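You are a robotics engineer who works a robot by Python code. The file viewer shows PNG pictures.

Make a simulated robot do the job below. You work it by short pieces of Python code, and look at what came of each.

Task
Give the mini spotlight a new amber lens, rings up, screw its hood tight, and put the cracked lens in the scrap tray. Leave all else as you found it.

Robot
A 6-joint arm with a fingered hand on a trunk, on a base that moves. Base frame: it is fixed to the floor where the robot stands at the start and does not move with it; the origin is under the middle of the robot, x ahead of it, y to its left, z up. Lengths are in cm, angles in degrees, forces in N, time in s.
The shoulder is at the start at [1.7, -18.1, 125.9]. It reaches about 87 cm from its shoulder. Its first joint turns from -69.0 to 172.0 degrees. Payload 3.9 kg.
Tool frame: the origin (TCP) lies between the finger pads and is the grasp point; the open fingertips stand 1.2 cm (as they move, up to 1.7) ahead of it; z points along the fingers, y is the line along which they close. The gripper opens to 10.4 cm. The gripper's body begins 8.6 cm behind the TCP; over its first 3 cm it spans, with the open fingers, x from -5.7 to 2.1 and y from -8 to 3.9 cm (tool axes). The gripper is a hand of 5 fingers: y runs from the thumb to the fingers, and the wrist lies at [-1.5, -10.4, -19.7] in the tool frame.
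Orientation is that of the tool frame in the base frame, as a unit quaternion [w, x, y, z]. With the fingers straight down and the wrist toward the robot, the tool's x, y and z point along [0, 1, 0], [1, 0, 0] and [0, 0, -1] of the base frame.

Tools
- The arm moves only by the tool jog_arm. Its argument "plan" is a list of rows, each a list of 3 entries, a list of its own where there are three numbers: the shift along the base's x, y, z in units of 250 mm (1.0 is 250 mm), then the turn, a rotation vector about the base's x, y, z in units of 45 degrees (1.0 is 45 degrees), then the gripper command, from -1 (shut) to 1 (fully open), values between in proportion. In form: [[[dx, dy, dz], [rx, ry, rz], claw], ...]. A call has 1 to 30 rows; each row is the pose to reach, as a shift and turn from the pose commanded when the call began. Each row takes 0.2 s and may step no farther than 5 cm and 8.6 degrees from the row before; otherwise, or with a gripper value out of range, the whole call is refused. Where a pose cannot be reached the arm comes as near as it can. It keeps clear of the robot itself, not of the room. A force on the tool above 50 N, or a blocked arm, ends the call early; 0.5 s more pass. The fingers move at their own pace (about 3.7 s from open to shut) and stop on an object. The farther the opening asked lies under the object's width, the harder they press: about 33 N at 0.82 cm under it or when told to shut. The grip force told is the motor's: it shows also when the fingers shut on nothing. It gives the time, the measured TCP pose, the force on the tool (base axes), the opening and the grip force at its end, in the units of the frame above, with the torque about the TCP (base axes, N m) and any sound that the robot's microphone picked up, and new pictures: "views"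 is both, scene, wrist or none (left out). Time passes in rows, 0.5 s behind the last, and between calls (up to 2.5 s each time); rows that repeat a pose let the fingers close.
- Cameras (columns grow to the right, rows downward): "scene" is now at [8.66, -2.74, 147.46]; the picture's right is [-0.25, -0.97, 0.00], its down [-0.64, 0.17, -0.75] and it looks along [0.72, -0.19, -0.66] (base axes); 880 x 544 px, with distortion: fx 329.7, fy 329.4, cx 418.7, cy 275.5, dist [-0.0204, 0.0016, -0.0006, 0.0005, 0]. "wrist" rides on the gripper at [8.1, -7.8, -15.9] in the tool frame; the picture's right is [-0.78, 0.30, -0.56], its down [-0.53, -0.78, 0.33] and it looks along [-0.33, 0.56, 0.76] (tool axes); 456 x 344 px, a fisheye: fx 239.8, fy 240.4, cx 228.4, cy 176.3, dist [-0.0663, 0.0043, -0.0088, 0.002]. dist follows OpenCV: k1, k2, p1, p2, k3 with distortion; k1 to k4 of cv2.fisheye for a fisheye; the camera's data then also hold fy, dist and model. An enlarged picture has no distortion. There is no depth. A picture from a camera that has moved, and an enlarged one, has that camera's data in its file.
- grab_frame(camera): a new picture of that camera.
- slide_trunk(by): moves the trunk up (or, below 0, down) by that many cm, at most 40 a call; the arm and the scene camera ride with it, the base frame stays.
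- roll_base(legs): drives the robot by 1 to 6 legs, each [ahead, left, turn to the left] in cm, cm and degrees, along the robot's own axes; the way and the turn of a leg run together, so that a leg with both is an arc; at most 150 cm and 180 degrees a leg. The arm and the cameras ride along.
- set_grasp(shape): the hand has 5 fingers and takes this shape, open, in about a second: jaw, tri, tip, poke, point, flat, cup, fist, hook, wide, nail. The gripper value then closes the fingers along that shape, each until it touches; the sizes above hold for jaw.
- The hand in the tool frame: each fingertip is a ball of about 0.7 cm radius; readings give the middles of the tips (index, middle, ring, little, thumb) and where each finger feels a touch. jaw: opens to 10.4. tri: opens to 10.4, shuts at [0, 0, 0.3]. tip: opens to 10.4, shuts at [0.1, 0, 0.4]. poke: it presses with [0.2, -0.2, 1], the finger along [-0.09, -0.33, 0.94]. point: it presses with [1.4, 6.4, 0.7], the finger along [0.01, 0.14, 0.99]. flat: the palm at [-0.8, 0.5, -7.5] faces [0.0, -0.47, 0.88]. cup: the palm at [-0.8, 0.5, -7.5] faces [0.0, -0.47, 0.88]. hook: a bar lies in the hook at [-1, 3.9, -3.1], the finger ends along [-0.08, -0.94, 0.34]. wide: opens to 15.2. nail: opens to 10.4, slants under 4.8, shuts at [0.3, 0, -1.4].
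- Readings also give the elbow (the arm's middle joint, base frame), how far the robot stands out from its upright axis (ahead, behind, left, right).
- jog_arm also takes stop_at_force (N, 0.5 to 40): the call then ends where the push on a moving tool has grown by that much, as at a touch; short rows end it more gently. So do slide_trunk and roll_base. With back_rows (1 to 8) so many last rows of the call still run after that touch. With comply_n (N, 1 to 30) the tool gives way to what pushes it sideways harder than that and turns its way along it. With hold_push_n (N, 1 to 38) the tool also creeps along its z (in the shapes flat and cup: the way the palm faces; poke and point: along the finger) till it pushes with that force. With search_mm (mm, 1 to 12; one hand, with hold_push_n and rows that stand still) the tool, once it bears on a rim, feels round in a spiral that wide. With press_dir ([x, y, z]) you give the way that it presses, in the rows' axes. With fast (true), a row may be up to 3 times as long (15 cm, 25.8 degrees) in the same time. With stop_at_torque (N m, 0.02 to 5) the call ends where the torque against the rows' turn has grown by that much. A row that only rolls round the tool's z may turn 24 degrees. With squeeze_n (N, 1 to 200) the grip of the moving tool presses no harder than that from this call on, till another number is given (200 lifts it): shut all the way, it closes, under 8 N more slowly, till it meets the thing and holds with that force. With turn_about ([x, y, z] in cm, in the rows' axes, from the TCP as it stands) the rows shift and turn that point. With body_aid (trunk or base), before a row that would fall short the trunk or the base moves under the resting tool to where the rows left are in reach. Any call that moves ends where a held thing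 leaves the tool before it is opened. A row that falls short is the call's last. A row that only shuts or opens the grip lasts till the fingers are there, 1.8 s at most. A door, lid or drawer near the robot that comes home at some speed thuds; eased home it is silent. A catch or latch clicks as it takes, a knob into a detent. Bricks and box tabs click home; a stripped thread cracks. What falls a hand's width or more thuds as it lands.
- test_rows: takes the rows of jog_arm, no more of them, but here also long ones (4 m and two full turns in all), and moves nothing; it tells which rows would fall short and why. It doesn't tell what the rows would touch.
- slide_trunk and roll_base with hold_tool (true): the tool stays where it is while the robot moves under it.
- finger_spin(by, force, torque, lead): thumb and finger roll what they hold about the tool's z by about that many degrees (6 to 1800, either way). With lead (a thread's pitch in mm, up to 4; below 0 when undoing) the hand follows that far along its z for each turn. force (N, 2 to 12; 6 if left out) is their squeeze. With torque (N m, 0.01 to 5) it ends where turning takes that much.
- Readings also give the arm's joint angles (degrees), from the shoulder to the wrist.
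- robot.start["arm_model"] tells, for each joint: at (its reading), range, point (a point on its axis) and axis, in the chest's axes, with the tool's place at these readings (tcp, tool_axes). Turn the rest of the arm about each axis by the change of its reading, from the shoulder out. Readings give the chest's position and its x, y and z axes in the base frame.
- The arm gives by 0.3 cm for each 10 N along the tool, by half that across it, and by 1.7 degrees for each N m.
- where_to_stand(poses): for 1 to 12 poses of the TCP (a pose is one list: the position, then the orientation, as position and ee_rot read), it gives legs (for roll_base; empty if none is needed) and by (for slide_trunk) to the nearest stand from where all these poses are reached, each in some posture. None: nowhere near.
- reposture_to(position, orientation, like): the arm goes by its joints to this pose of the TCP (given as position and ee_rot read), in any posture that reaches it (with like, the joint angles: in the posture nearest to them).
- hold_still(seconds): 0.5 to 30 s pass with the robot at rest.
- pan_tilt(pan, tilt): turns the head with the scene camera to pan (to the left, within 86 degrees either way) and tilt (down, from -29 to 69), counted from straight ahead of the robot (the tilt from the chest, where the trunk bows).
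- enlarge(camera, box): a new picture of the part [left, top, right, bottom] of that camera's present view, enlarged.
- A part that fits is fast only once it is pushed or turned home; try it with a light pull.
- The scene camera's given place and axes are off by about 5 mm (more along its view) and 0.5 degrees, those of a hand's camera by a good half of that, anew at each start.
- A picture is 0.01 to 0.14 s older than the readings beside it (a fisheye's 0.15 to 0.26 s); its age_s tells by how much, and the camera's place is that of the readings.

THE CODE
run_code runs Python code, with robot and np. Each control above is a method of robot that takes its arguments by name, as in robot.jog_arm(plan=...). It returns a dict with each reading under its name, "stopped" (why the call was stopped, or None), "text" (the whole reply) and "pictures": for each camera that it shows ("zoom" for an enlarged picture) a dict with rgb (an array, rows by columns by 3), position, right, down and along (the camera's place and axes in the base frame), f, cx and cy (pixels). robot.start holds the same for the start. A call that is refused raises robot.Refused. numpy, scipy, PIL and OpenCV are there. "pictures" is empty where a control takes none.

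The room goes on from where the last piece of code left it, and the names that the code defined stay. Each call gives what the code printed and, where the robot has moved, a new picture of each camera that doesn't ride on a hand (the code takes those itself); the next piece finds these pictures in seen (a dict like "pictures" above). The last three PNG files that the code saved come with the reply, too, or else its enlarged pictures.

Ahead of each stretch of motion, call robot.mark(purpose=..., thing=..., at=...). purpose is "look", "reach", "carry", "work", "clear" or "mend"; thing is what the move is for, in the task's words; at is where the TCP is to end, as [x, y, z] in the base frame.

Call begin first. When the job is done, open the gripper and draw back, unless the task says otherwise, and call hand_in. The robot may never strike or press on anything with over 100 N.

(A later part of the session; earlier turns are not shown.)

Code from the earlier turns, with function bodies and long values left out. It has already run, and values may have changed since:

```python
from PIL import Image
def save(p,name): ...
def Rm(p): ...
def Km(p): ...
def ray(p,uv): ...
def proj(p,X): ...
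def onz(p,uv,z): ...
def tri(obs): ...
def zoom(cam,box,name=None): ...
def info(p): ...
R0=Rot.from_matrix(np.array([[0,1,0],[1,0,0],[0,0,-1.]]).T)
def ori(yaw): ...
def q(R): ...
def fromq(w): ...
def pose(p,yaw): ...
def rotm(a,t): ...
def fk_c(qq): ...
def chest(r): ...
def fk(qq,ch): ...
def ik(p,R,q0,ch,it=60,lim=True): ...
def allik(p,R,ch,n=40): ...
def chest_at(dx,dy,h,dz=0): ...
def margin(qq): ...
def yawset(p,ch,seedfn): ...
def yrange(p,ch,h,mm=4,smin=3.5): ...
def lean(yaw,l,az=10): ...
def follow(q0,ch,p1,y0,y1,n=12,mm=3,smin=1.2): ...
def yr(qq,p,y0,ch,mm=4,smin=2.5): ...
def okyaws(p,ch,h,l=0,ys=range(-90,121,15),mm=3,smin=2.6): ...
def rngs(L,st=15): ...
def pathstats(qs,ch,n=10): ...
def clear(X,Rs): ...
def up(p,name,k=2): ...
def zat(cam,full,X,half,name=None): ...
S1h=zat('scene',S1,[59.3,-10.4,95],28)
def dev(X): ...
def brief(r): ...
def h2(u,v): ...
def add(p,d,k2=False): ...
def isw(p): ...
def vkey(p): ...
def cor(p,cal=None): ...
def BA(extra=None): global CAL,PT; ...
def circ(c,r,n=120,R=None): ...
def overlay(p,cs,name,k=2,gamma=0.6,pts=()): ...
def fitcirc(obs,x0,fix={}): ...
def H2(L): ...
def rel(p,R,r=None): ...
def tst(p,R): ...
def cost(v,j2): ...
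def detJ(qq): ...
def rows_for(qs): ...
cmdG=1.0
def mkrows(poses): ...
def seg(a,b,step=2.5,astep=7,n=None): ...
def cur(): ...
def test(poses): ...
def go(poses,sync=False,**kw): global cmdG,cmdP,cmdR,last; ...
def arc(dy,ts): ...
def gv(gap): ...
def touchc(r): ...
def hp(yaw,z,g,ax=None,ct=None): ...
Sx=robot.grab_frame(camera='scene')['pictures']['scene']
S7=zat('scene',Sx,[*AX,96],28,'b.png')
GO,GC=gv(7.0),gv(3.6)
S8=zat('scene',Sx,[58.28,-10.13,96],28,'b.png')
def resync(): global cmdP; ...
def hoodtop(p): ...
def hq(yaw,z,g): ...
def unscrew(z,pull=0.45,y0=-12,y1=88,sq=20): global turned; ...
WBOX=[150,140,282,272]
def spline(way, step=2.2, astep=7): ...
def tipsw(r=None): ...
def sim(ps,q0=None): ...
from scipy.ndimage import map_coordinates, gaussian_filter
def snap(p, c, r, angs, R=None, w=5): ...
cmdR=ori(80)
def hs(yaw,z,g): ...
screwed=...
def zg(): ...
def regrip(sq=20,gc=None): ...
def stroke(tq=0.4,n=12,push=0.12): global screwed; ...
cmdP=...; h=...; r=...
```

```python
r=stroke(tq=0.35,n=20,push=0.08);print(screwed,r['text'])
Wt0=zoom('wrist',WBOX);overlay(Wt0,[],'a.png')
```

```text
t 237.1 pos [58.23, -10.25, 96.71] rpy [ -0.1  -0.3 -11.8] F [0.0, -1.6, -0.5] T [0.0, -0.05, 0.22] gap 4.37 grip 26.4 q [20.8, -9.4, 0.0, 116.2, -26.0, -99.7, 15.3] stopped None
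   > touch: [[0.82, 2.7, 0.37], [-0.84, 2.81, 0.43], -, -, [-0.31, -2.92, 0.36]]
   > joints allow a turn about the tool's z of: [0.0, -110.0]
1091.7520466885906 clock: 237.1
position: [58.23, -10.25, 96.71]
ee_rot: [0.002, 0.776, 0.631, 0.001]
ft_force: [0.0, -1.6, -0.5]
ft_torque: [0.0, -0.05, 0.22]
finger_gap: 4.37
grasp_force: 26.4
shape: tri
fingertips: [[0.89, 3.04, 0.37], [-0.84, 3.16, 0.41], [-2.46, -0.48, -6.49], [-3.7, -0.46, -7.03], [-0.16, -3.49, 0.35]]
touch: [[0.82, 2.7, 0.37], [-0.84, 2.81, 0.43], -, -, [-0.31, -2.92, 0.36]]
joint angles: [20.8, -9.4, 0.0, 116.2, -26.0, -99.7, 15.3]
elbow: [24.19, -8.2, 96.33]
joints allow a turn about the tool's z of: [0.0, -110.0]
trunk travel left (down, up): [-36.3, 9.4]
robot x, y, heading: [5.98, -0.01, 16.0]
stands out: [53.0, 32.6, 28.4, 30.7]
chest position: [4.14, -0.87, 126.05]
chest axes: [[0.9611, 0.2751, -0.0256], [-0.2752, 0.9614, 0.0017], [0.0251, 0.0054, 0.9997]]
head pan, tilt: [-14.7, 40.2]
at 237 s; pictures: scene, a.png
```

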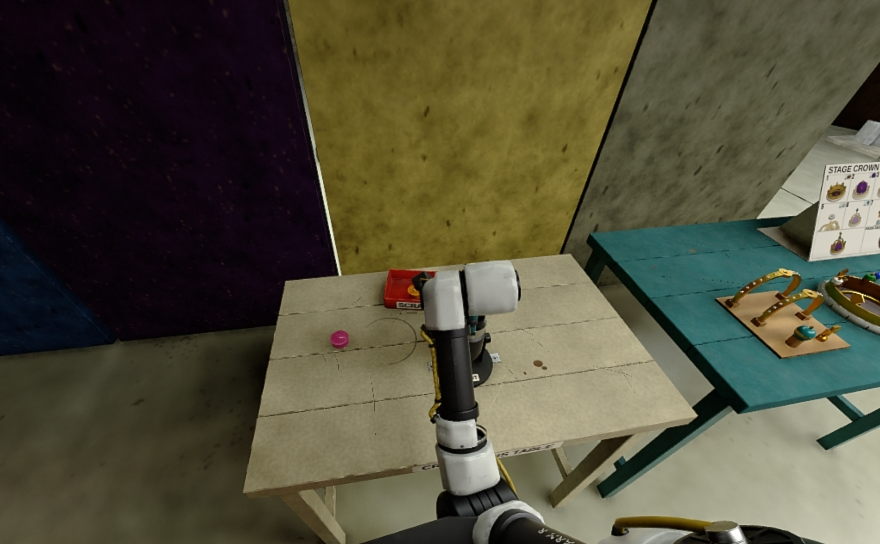

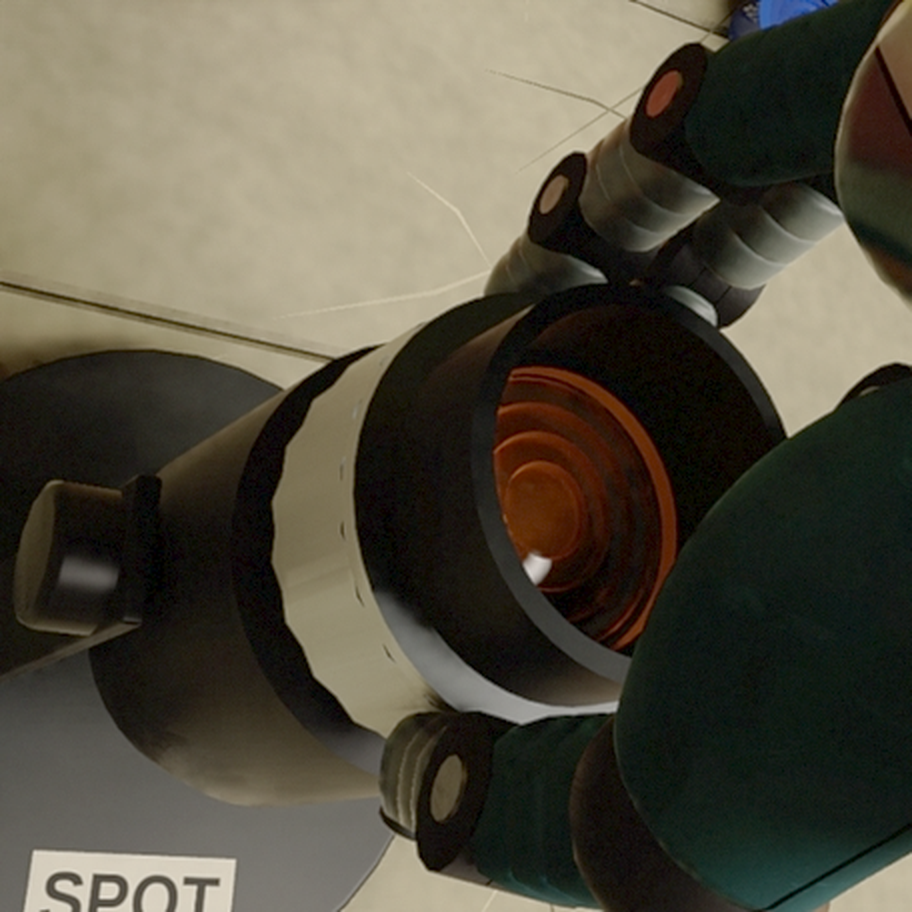

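```python
z=96.85
ps=[(cmdP,cmdR,GO)]+[hs(y,z,GO) for y in np.linspace(-12,58,10)[1:]]+[hs(58,z,GC)]
r=go(ps,squeeze_n=26)
St1=zat('scene',Sx,[58.28,-10.13,96],28);print(hoodtop(St1));Wt1=zoom('wrist',WBOX)
if not r['stopped']:
    ps=[hs(y,z-0.05*t,GC) for y,t in zip(np.linspace(58,-12,29)[1:],np.linspace(0,1,29)[1:])]
    r=go(ps,stop_at_torque=0.55);print(r['text'])
    St2=zat('scene',Sx,[58.28,-10.13,96],28);print(hoodtop(St2));Wt2=zoom('wrist',WBOX)
    def gam(a): return (255*(a/255.)**0.65).astype(np.uint8)
    Image.fromarray(gam(np.hstack([Wt1['rgb'],Wt2['rgb']]))).resize((1824,912),Image.LANCZOS).save('a.png')
    Image.fromarray(gam(np.hstack([p['rgb'][40:470,240:620] for p in (S1h,St1,St2)]))).resize((1710,645),Image.LANCZOS).save('b.png')
```

```text
t 241.4 pos [58.18, -10.3, 96.76] rpy [-0.   0.1 58.3] F [-0.8, -1.2, -0.1] T [-0.01, 0.03, 0.04] gap 4.6 grip 26.2 q [21.2, 22.8, 0.0, 118.3, 47.2, -101.0, -19.2] stopped None
   > touch: [[0.7, 2.71, 0.42], [-0.94, 2.92, 0.4], -, -, [-0.06, -2.95, 0.25]]
   > joints allow a turn about the tool's z of: [70.0, -40.0]
364.3
t 244.5 pos [58.19, -10.29, 96.77] rpy [ 0.3  0.2 38.2] F [0.2, 0.2, -0.2] T [0.04, -0.01, 0.59] gap 4.33 grip 26.1 q [19.1, 15.1, 0.0, 122.1, 28.2, -101.8, -6.8] stopped stopped in row 10: the torque grew by the amount asked; the commanded pose is now the measured one
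   > touch: [[0.76, 2.71, 0.35], [-0.65, 2.85, 0.35], -, -, [-0.12, -2.94, 0.27]]
   > joints allow a turn about the tool's z of: [50.0, -60.0]
   > stopped in row 10: the torque grew by the amount asked; the commanded pose is now the measured one
clock: 244.5
position: [58.19, -10.29, 96.77]
ee_rot: [-0.003, 0.437, 0.899, 0.0]
ft_force: [0.2, 0.2, -0.2]
ft_torque: [0.04, -0.01, 0.59]
finger_gap: 4.33
grasp_force: 26.1
shape: tri
fingertips: [[1.1, 3.07, 0.29], [-0.77, 3.21, 0.36], [-2.48, -0.59, -6.56], [-3.74, -0.57, -7.01], [-0.2, -3.41, 0.29]]
touch: [[0.76, 2.71, 0.35], [-0.65, 2.85, 0.35], -, -, [-0.12, -2.94, 0.27]]
joint angles: [19.1, 15.1, 0.0, 122.1, 28.2, -101.8, -6.8]
elbow: [27.02, -21.9, 96.52]
joints allow a turn about the tool's z of: [50.0, -60.0]
trunk travel left (down, up): [-36.3, 9.4]
robot x, y, heading: [5.98, -0.02, 16.0]
stands out: [53.9, 32.6, 28.4, 34.1]
chest position: [4.18, -0.99, 125.94]
chest axes: [[0.9611, 0.275, -0.0256], [-0.275, 0.9614, 0.0029], [0.0254, 0.0043, 0.9997]]
head pan, tilt: [-14.7, 40.2]
stopped in row 10: the torque grew by the amount asked; the commanded pose is now the measured one
364.5
at 245 s; pictures: scene, a.png, b.png
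```

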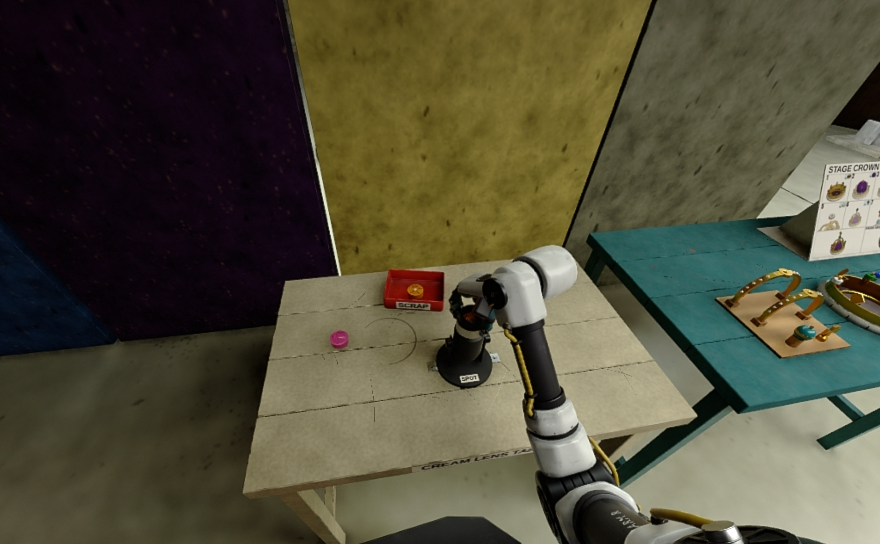

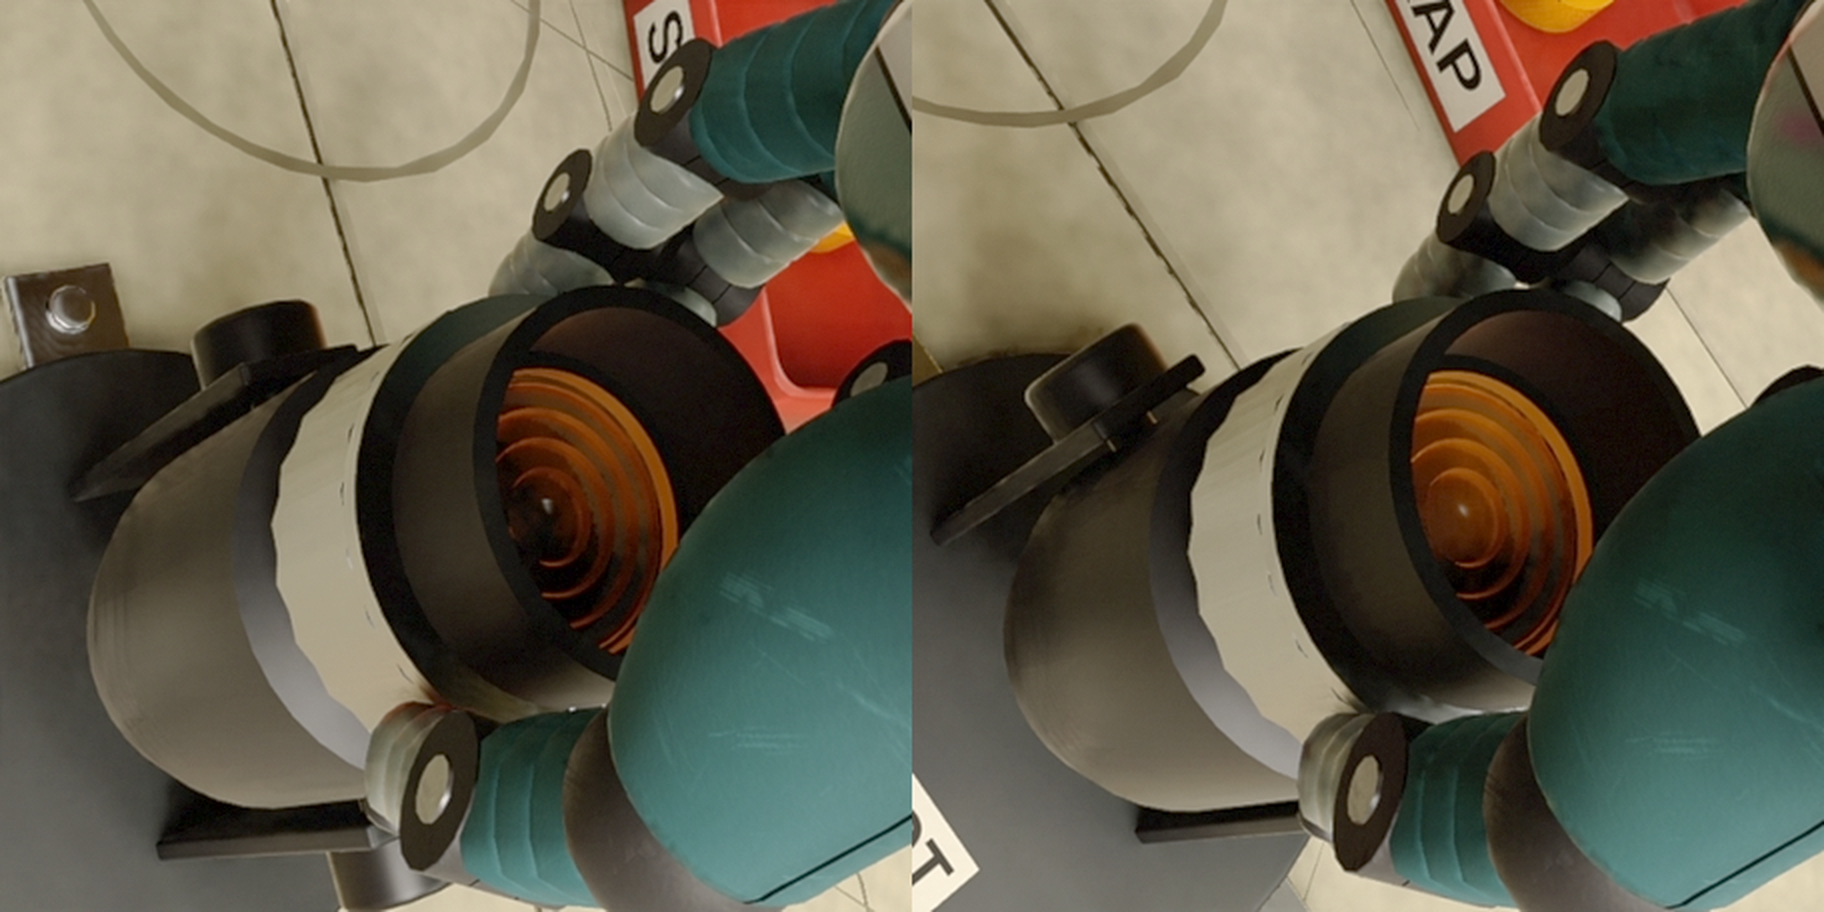

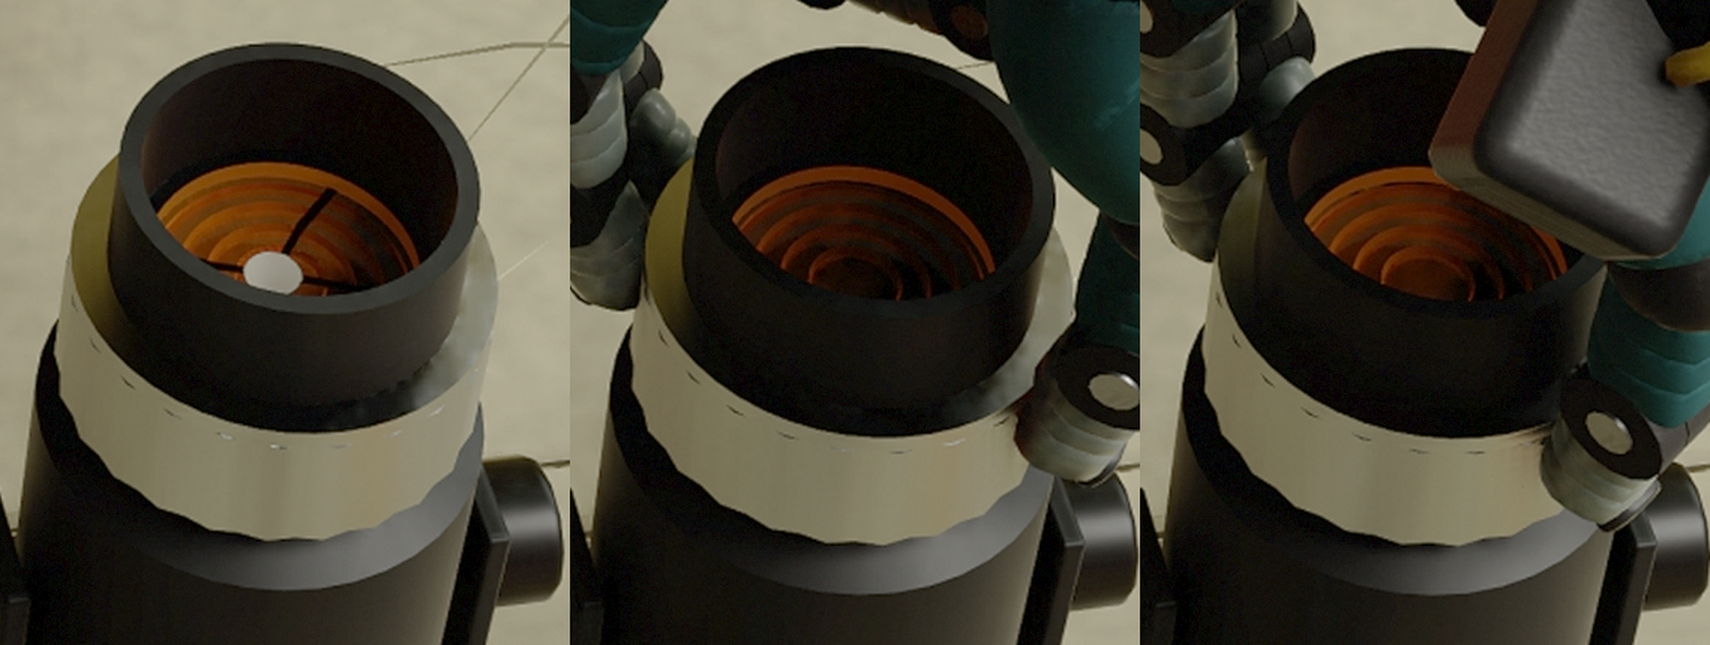

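```python
def edgecurve(p,xs,yc,w,sign):
    g=gaussian_filter(p['rgb'].astype(float).mean(2),0.8);out=[]
    for x,y in zip(xs,yc):
        y=int(round(y));col=g[y-w:y+w+1,x];d=sign*np.diff(col);i=int(np.clip(d.argmax(),3,len(d)-4));ww=np.clip(d[i-3:i+4],0,None)
        out.append(y-w+0.5+(ww*np.arange(i-3,i+4)).sum()/ww.sum())
    return np.array(out)
def gapm(p):
    xs=np.arange(385,485,2)
    a=edgecurve(p,xs,331-((xs-447)/60.)**2*11,9,+1);b=edgecurve(p,xs,435-((xs-432)/60.)**2*11,9,-1)
    pa=np.polyfit(xs,a,2);pb=np.polyfit(xs,b,2)
    va=pa[2]-pa[1]**2/4/pa[0];vb=pb[2]-pb[1]**2/4/pb[0]
    return round(vb-va,2),round(np.std(a-np.polyval(pa,xs)),2),round(np.std(b-np.polyval(pb,xs)),2),p['f'],round((vb-va)/p['f']*3176.6,2)
for n,p in [('orig',S1h),('+100',S7),('+200',S8),('St1',St1),('St2',St2),('now',zat('scene',Sx,[58.28,-10.13,96],28))]:print(n,gapm(p))
```

```text
orig (np.float64(104.21), np.float64(0.1), np.float64(0.13), 3176.6, np.float64(104.21))
+100 (np.float64(105.93), np.float64(0.08), np.float64(0.14), 3176.6, np.float64(105.93))
+200 (np.float64(107.56), np.float64(0.14), np.float64(0.12), 3176.6, np.float64(107.56))
St1 (np.float64(104.28), np.float64(0.1), np.float64(0.13), 3176.6, np.float64(104.28))
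St2 (np.float64(104.1), np.float64(0.11), np.float64(0.16), 3176.6, np.float64(104.1))
now (np.float64(104.11), np.float64(0.11), np.float64(0.15), 3176.6, np.float64(104.11))
at 245 s; pictures: 284_zoom.png
```

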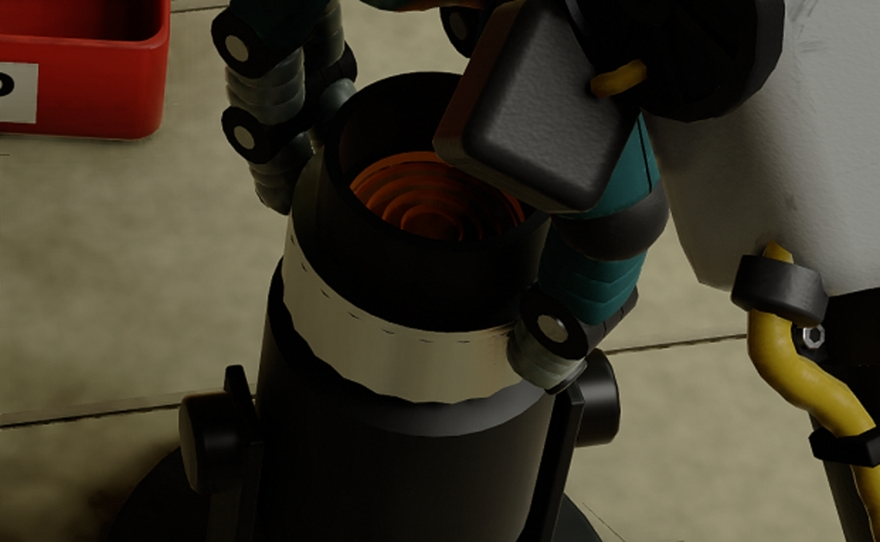

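```python
p0=cmdP.copy();y=38
ps=[(p0,cmdR,gv(7.6))]+spline([(p0,cmdR,gv(7.6)),(p0+[0,0,2],ori(y),gv(8.4)),(p0+[0,0,5],lean(y,3),gv(9.6)),([57.5,-10.8,106],lean(y-4,10),1),([57,-11.5,111],lean(y-10,18),1)],step=1.8)
o=sim(ps);print(o[:,7].max(),o[:,8].min(),o[:,3].max(),o[:,5].min(),o[:,1].max())
t=test(ps);print(t)
if t.startswith('every'):
    robot.mark(purpose='clear',thing='hood',at=[57,-11.5,111])
    r=go(ps)
    Sf=robot.grab_frame(camera='scene')['pictures']['scene'];Wf=robot.grab_frame(camera='wrist')['pictures']['wrist']
    pz=zat('scene',Sx,[58.28,-10.13,96],28,'a.png');print(gapm(pz))
    up(Wf,'b.png');overlay(zat('wrist',Wf,[58.2,-10.3,94],40),[],'c.png',2,0.75)
```

```text
0.0011637199807721021 3.323260641164116 140.42719608063683 -105.0132993429761 21.193640244300404
every row is in reach
t 247.7 pos [56.96, -11.35, 111.08] rpy [ -5.5 -17.1  27.8] F [1.1, 0.0, -0.2] T [0.0, -0.01, -0.03] gap 9.82 grip 0.1 q [26.2, 16.7, 0.0, 140.3, 20.7, -107.9, 4.9] stopped None
   > joints allow a turn about the tool's z of: [30.0, -80.0]
(np.float64(104.08), np.float64(0.11), np.float64(0.13), 3176.6, np.float64(104.08))
at 248 s; pictures: scene, a.png, b.png, c.png
```

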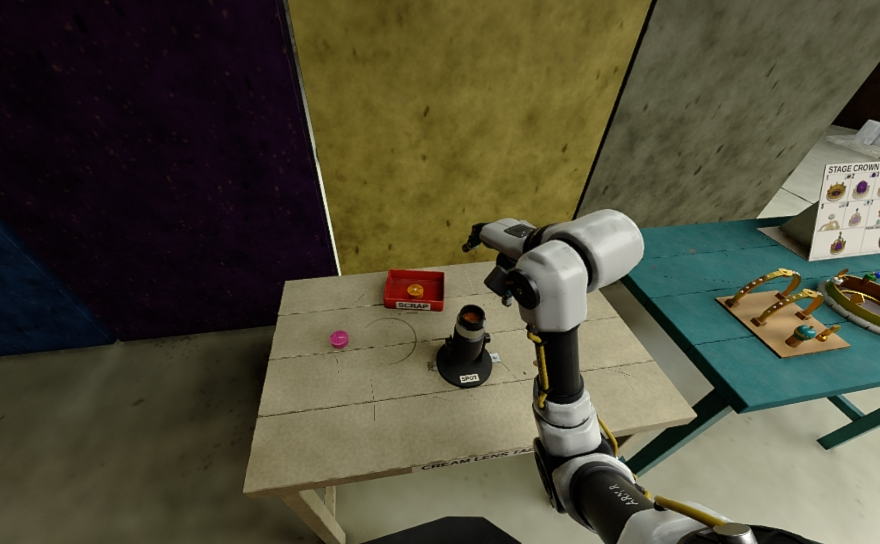

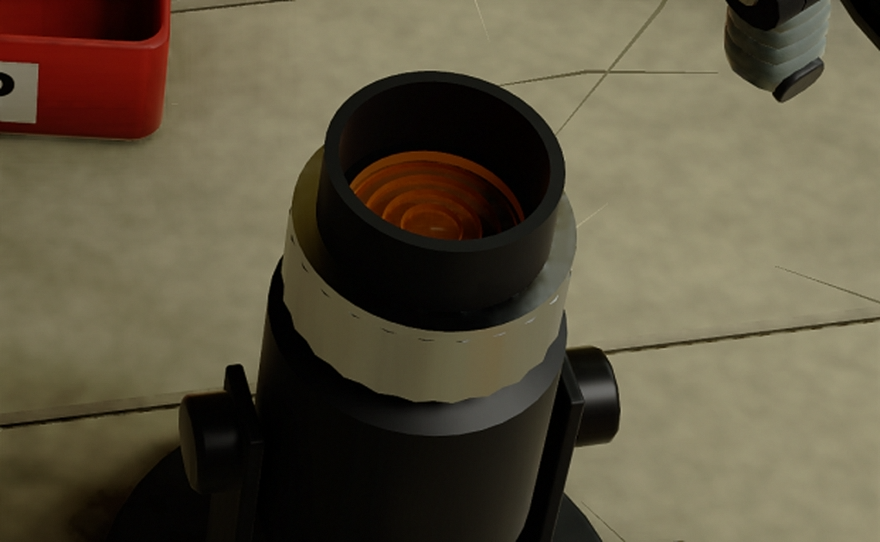

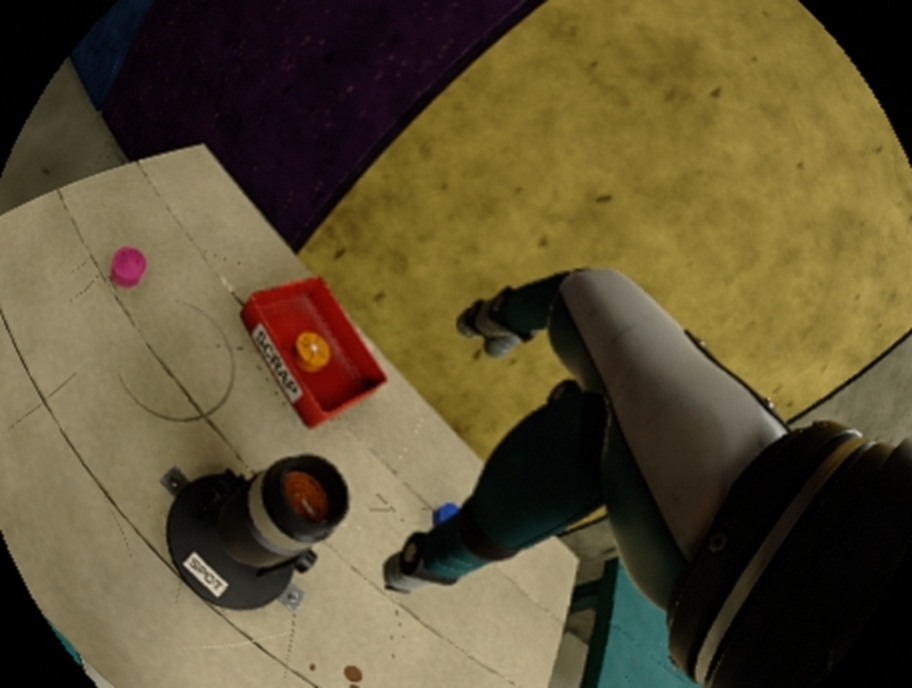

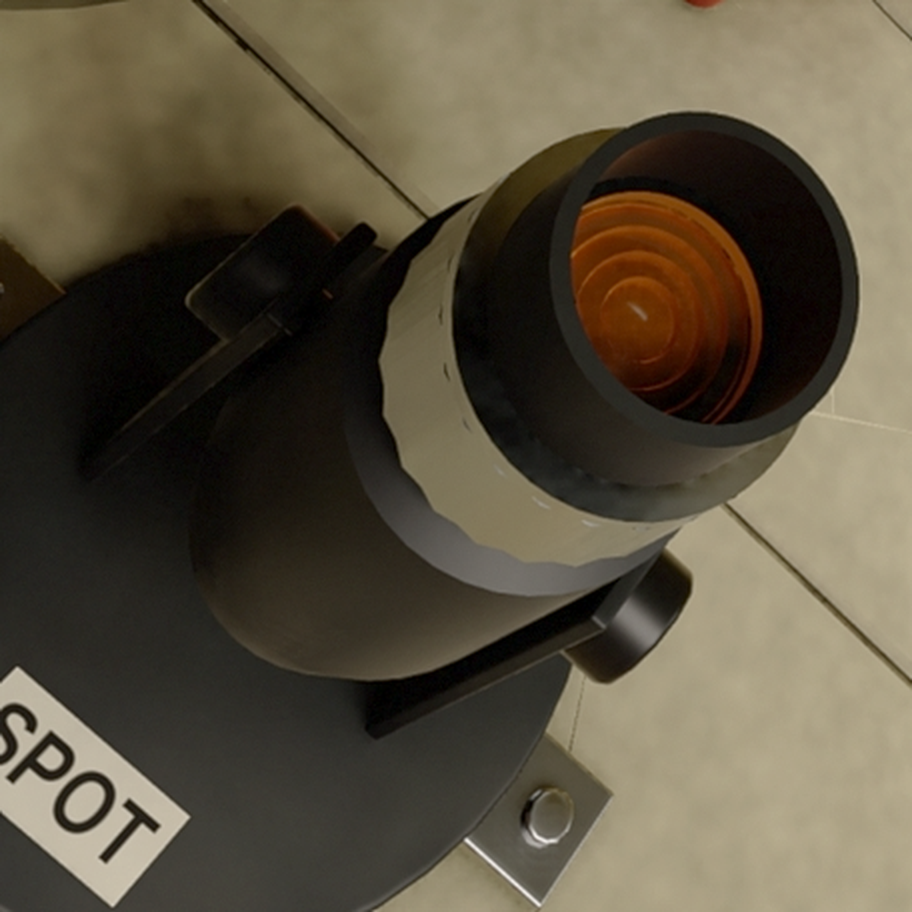

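Request:
hand_in()

```text
Handed in.
```

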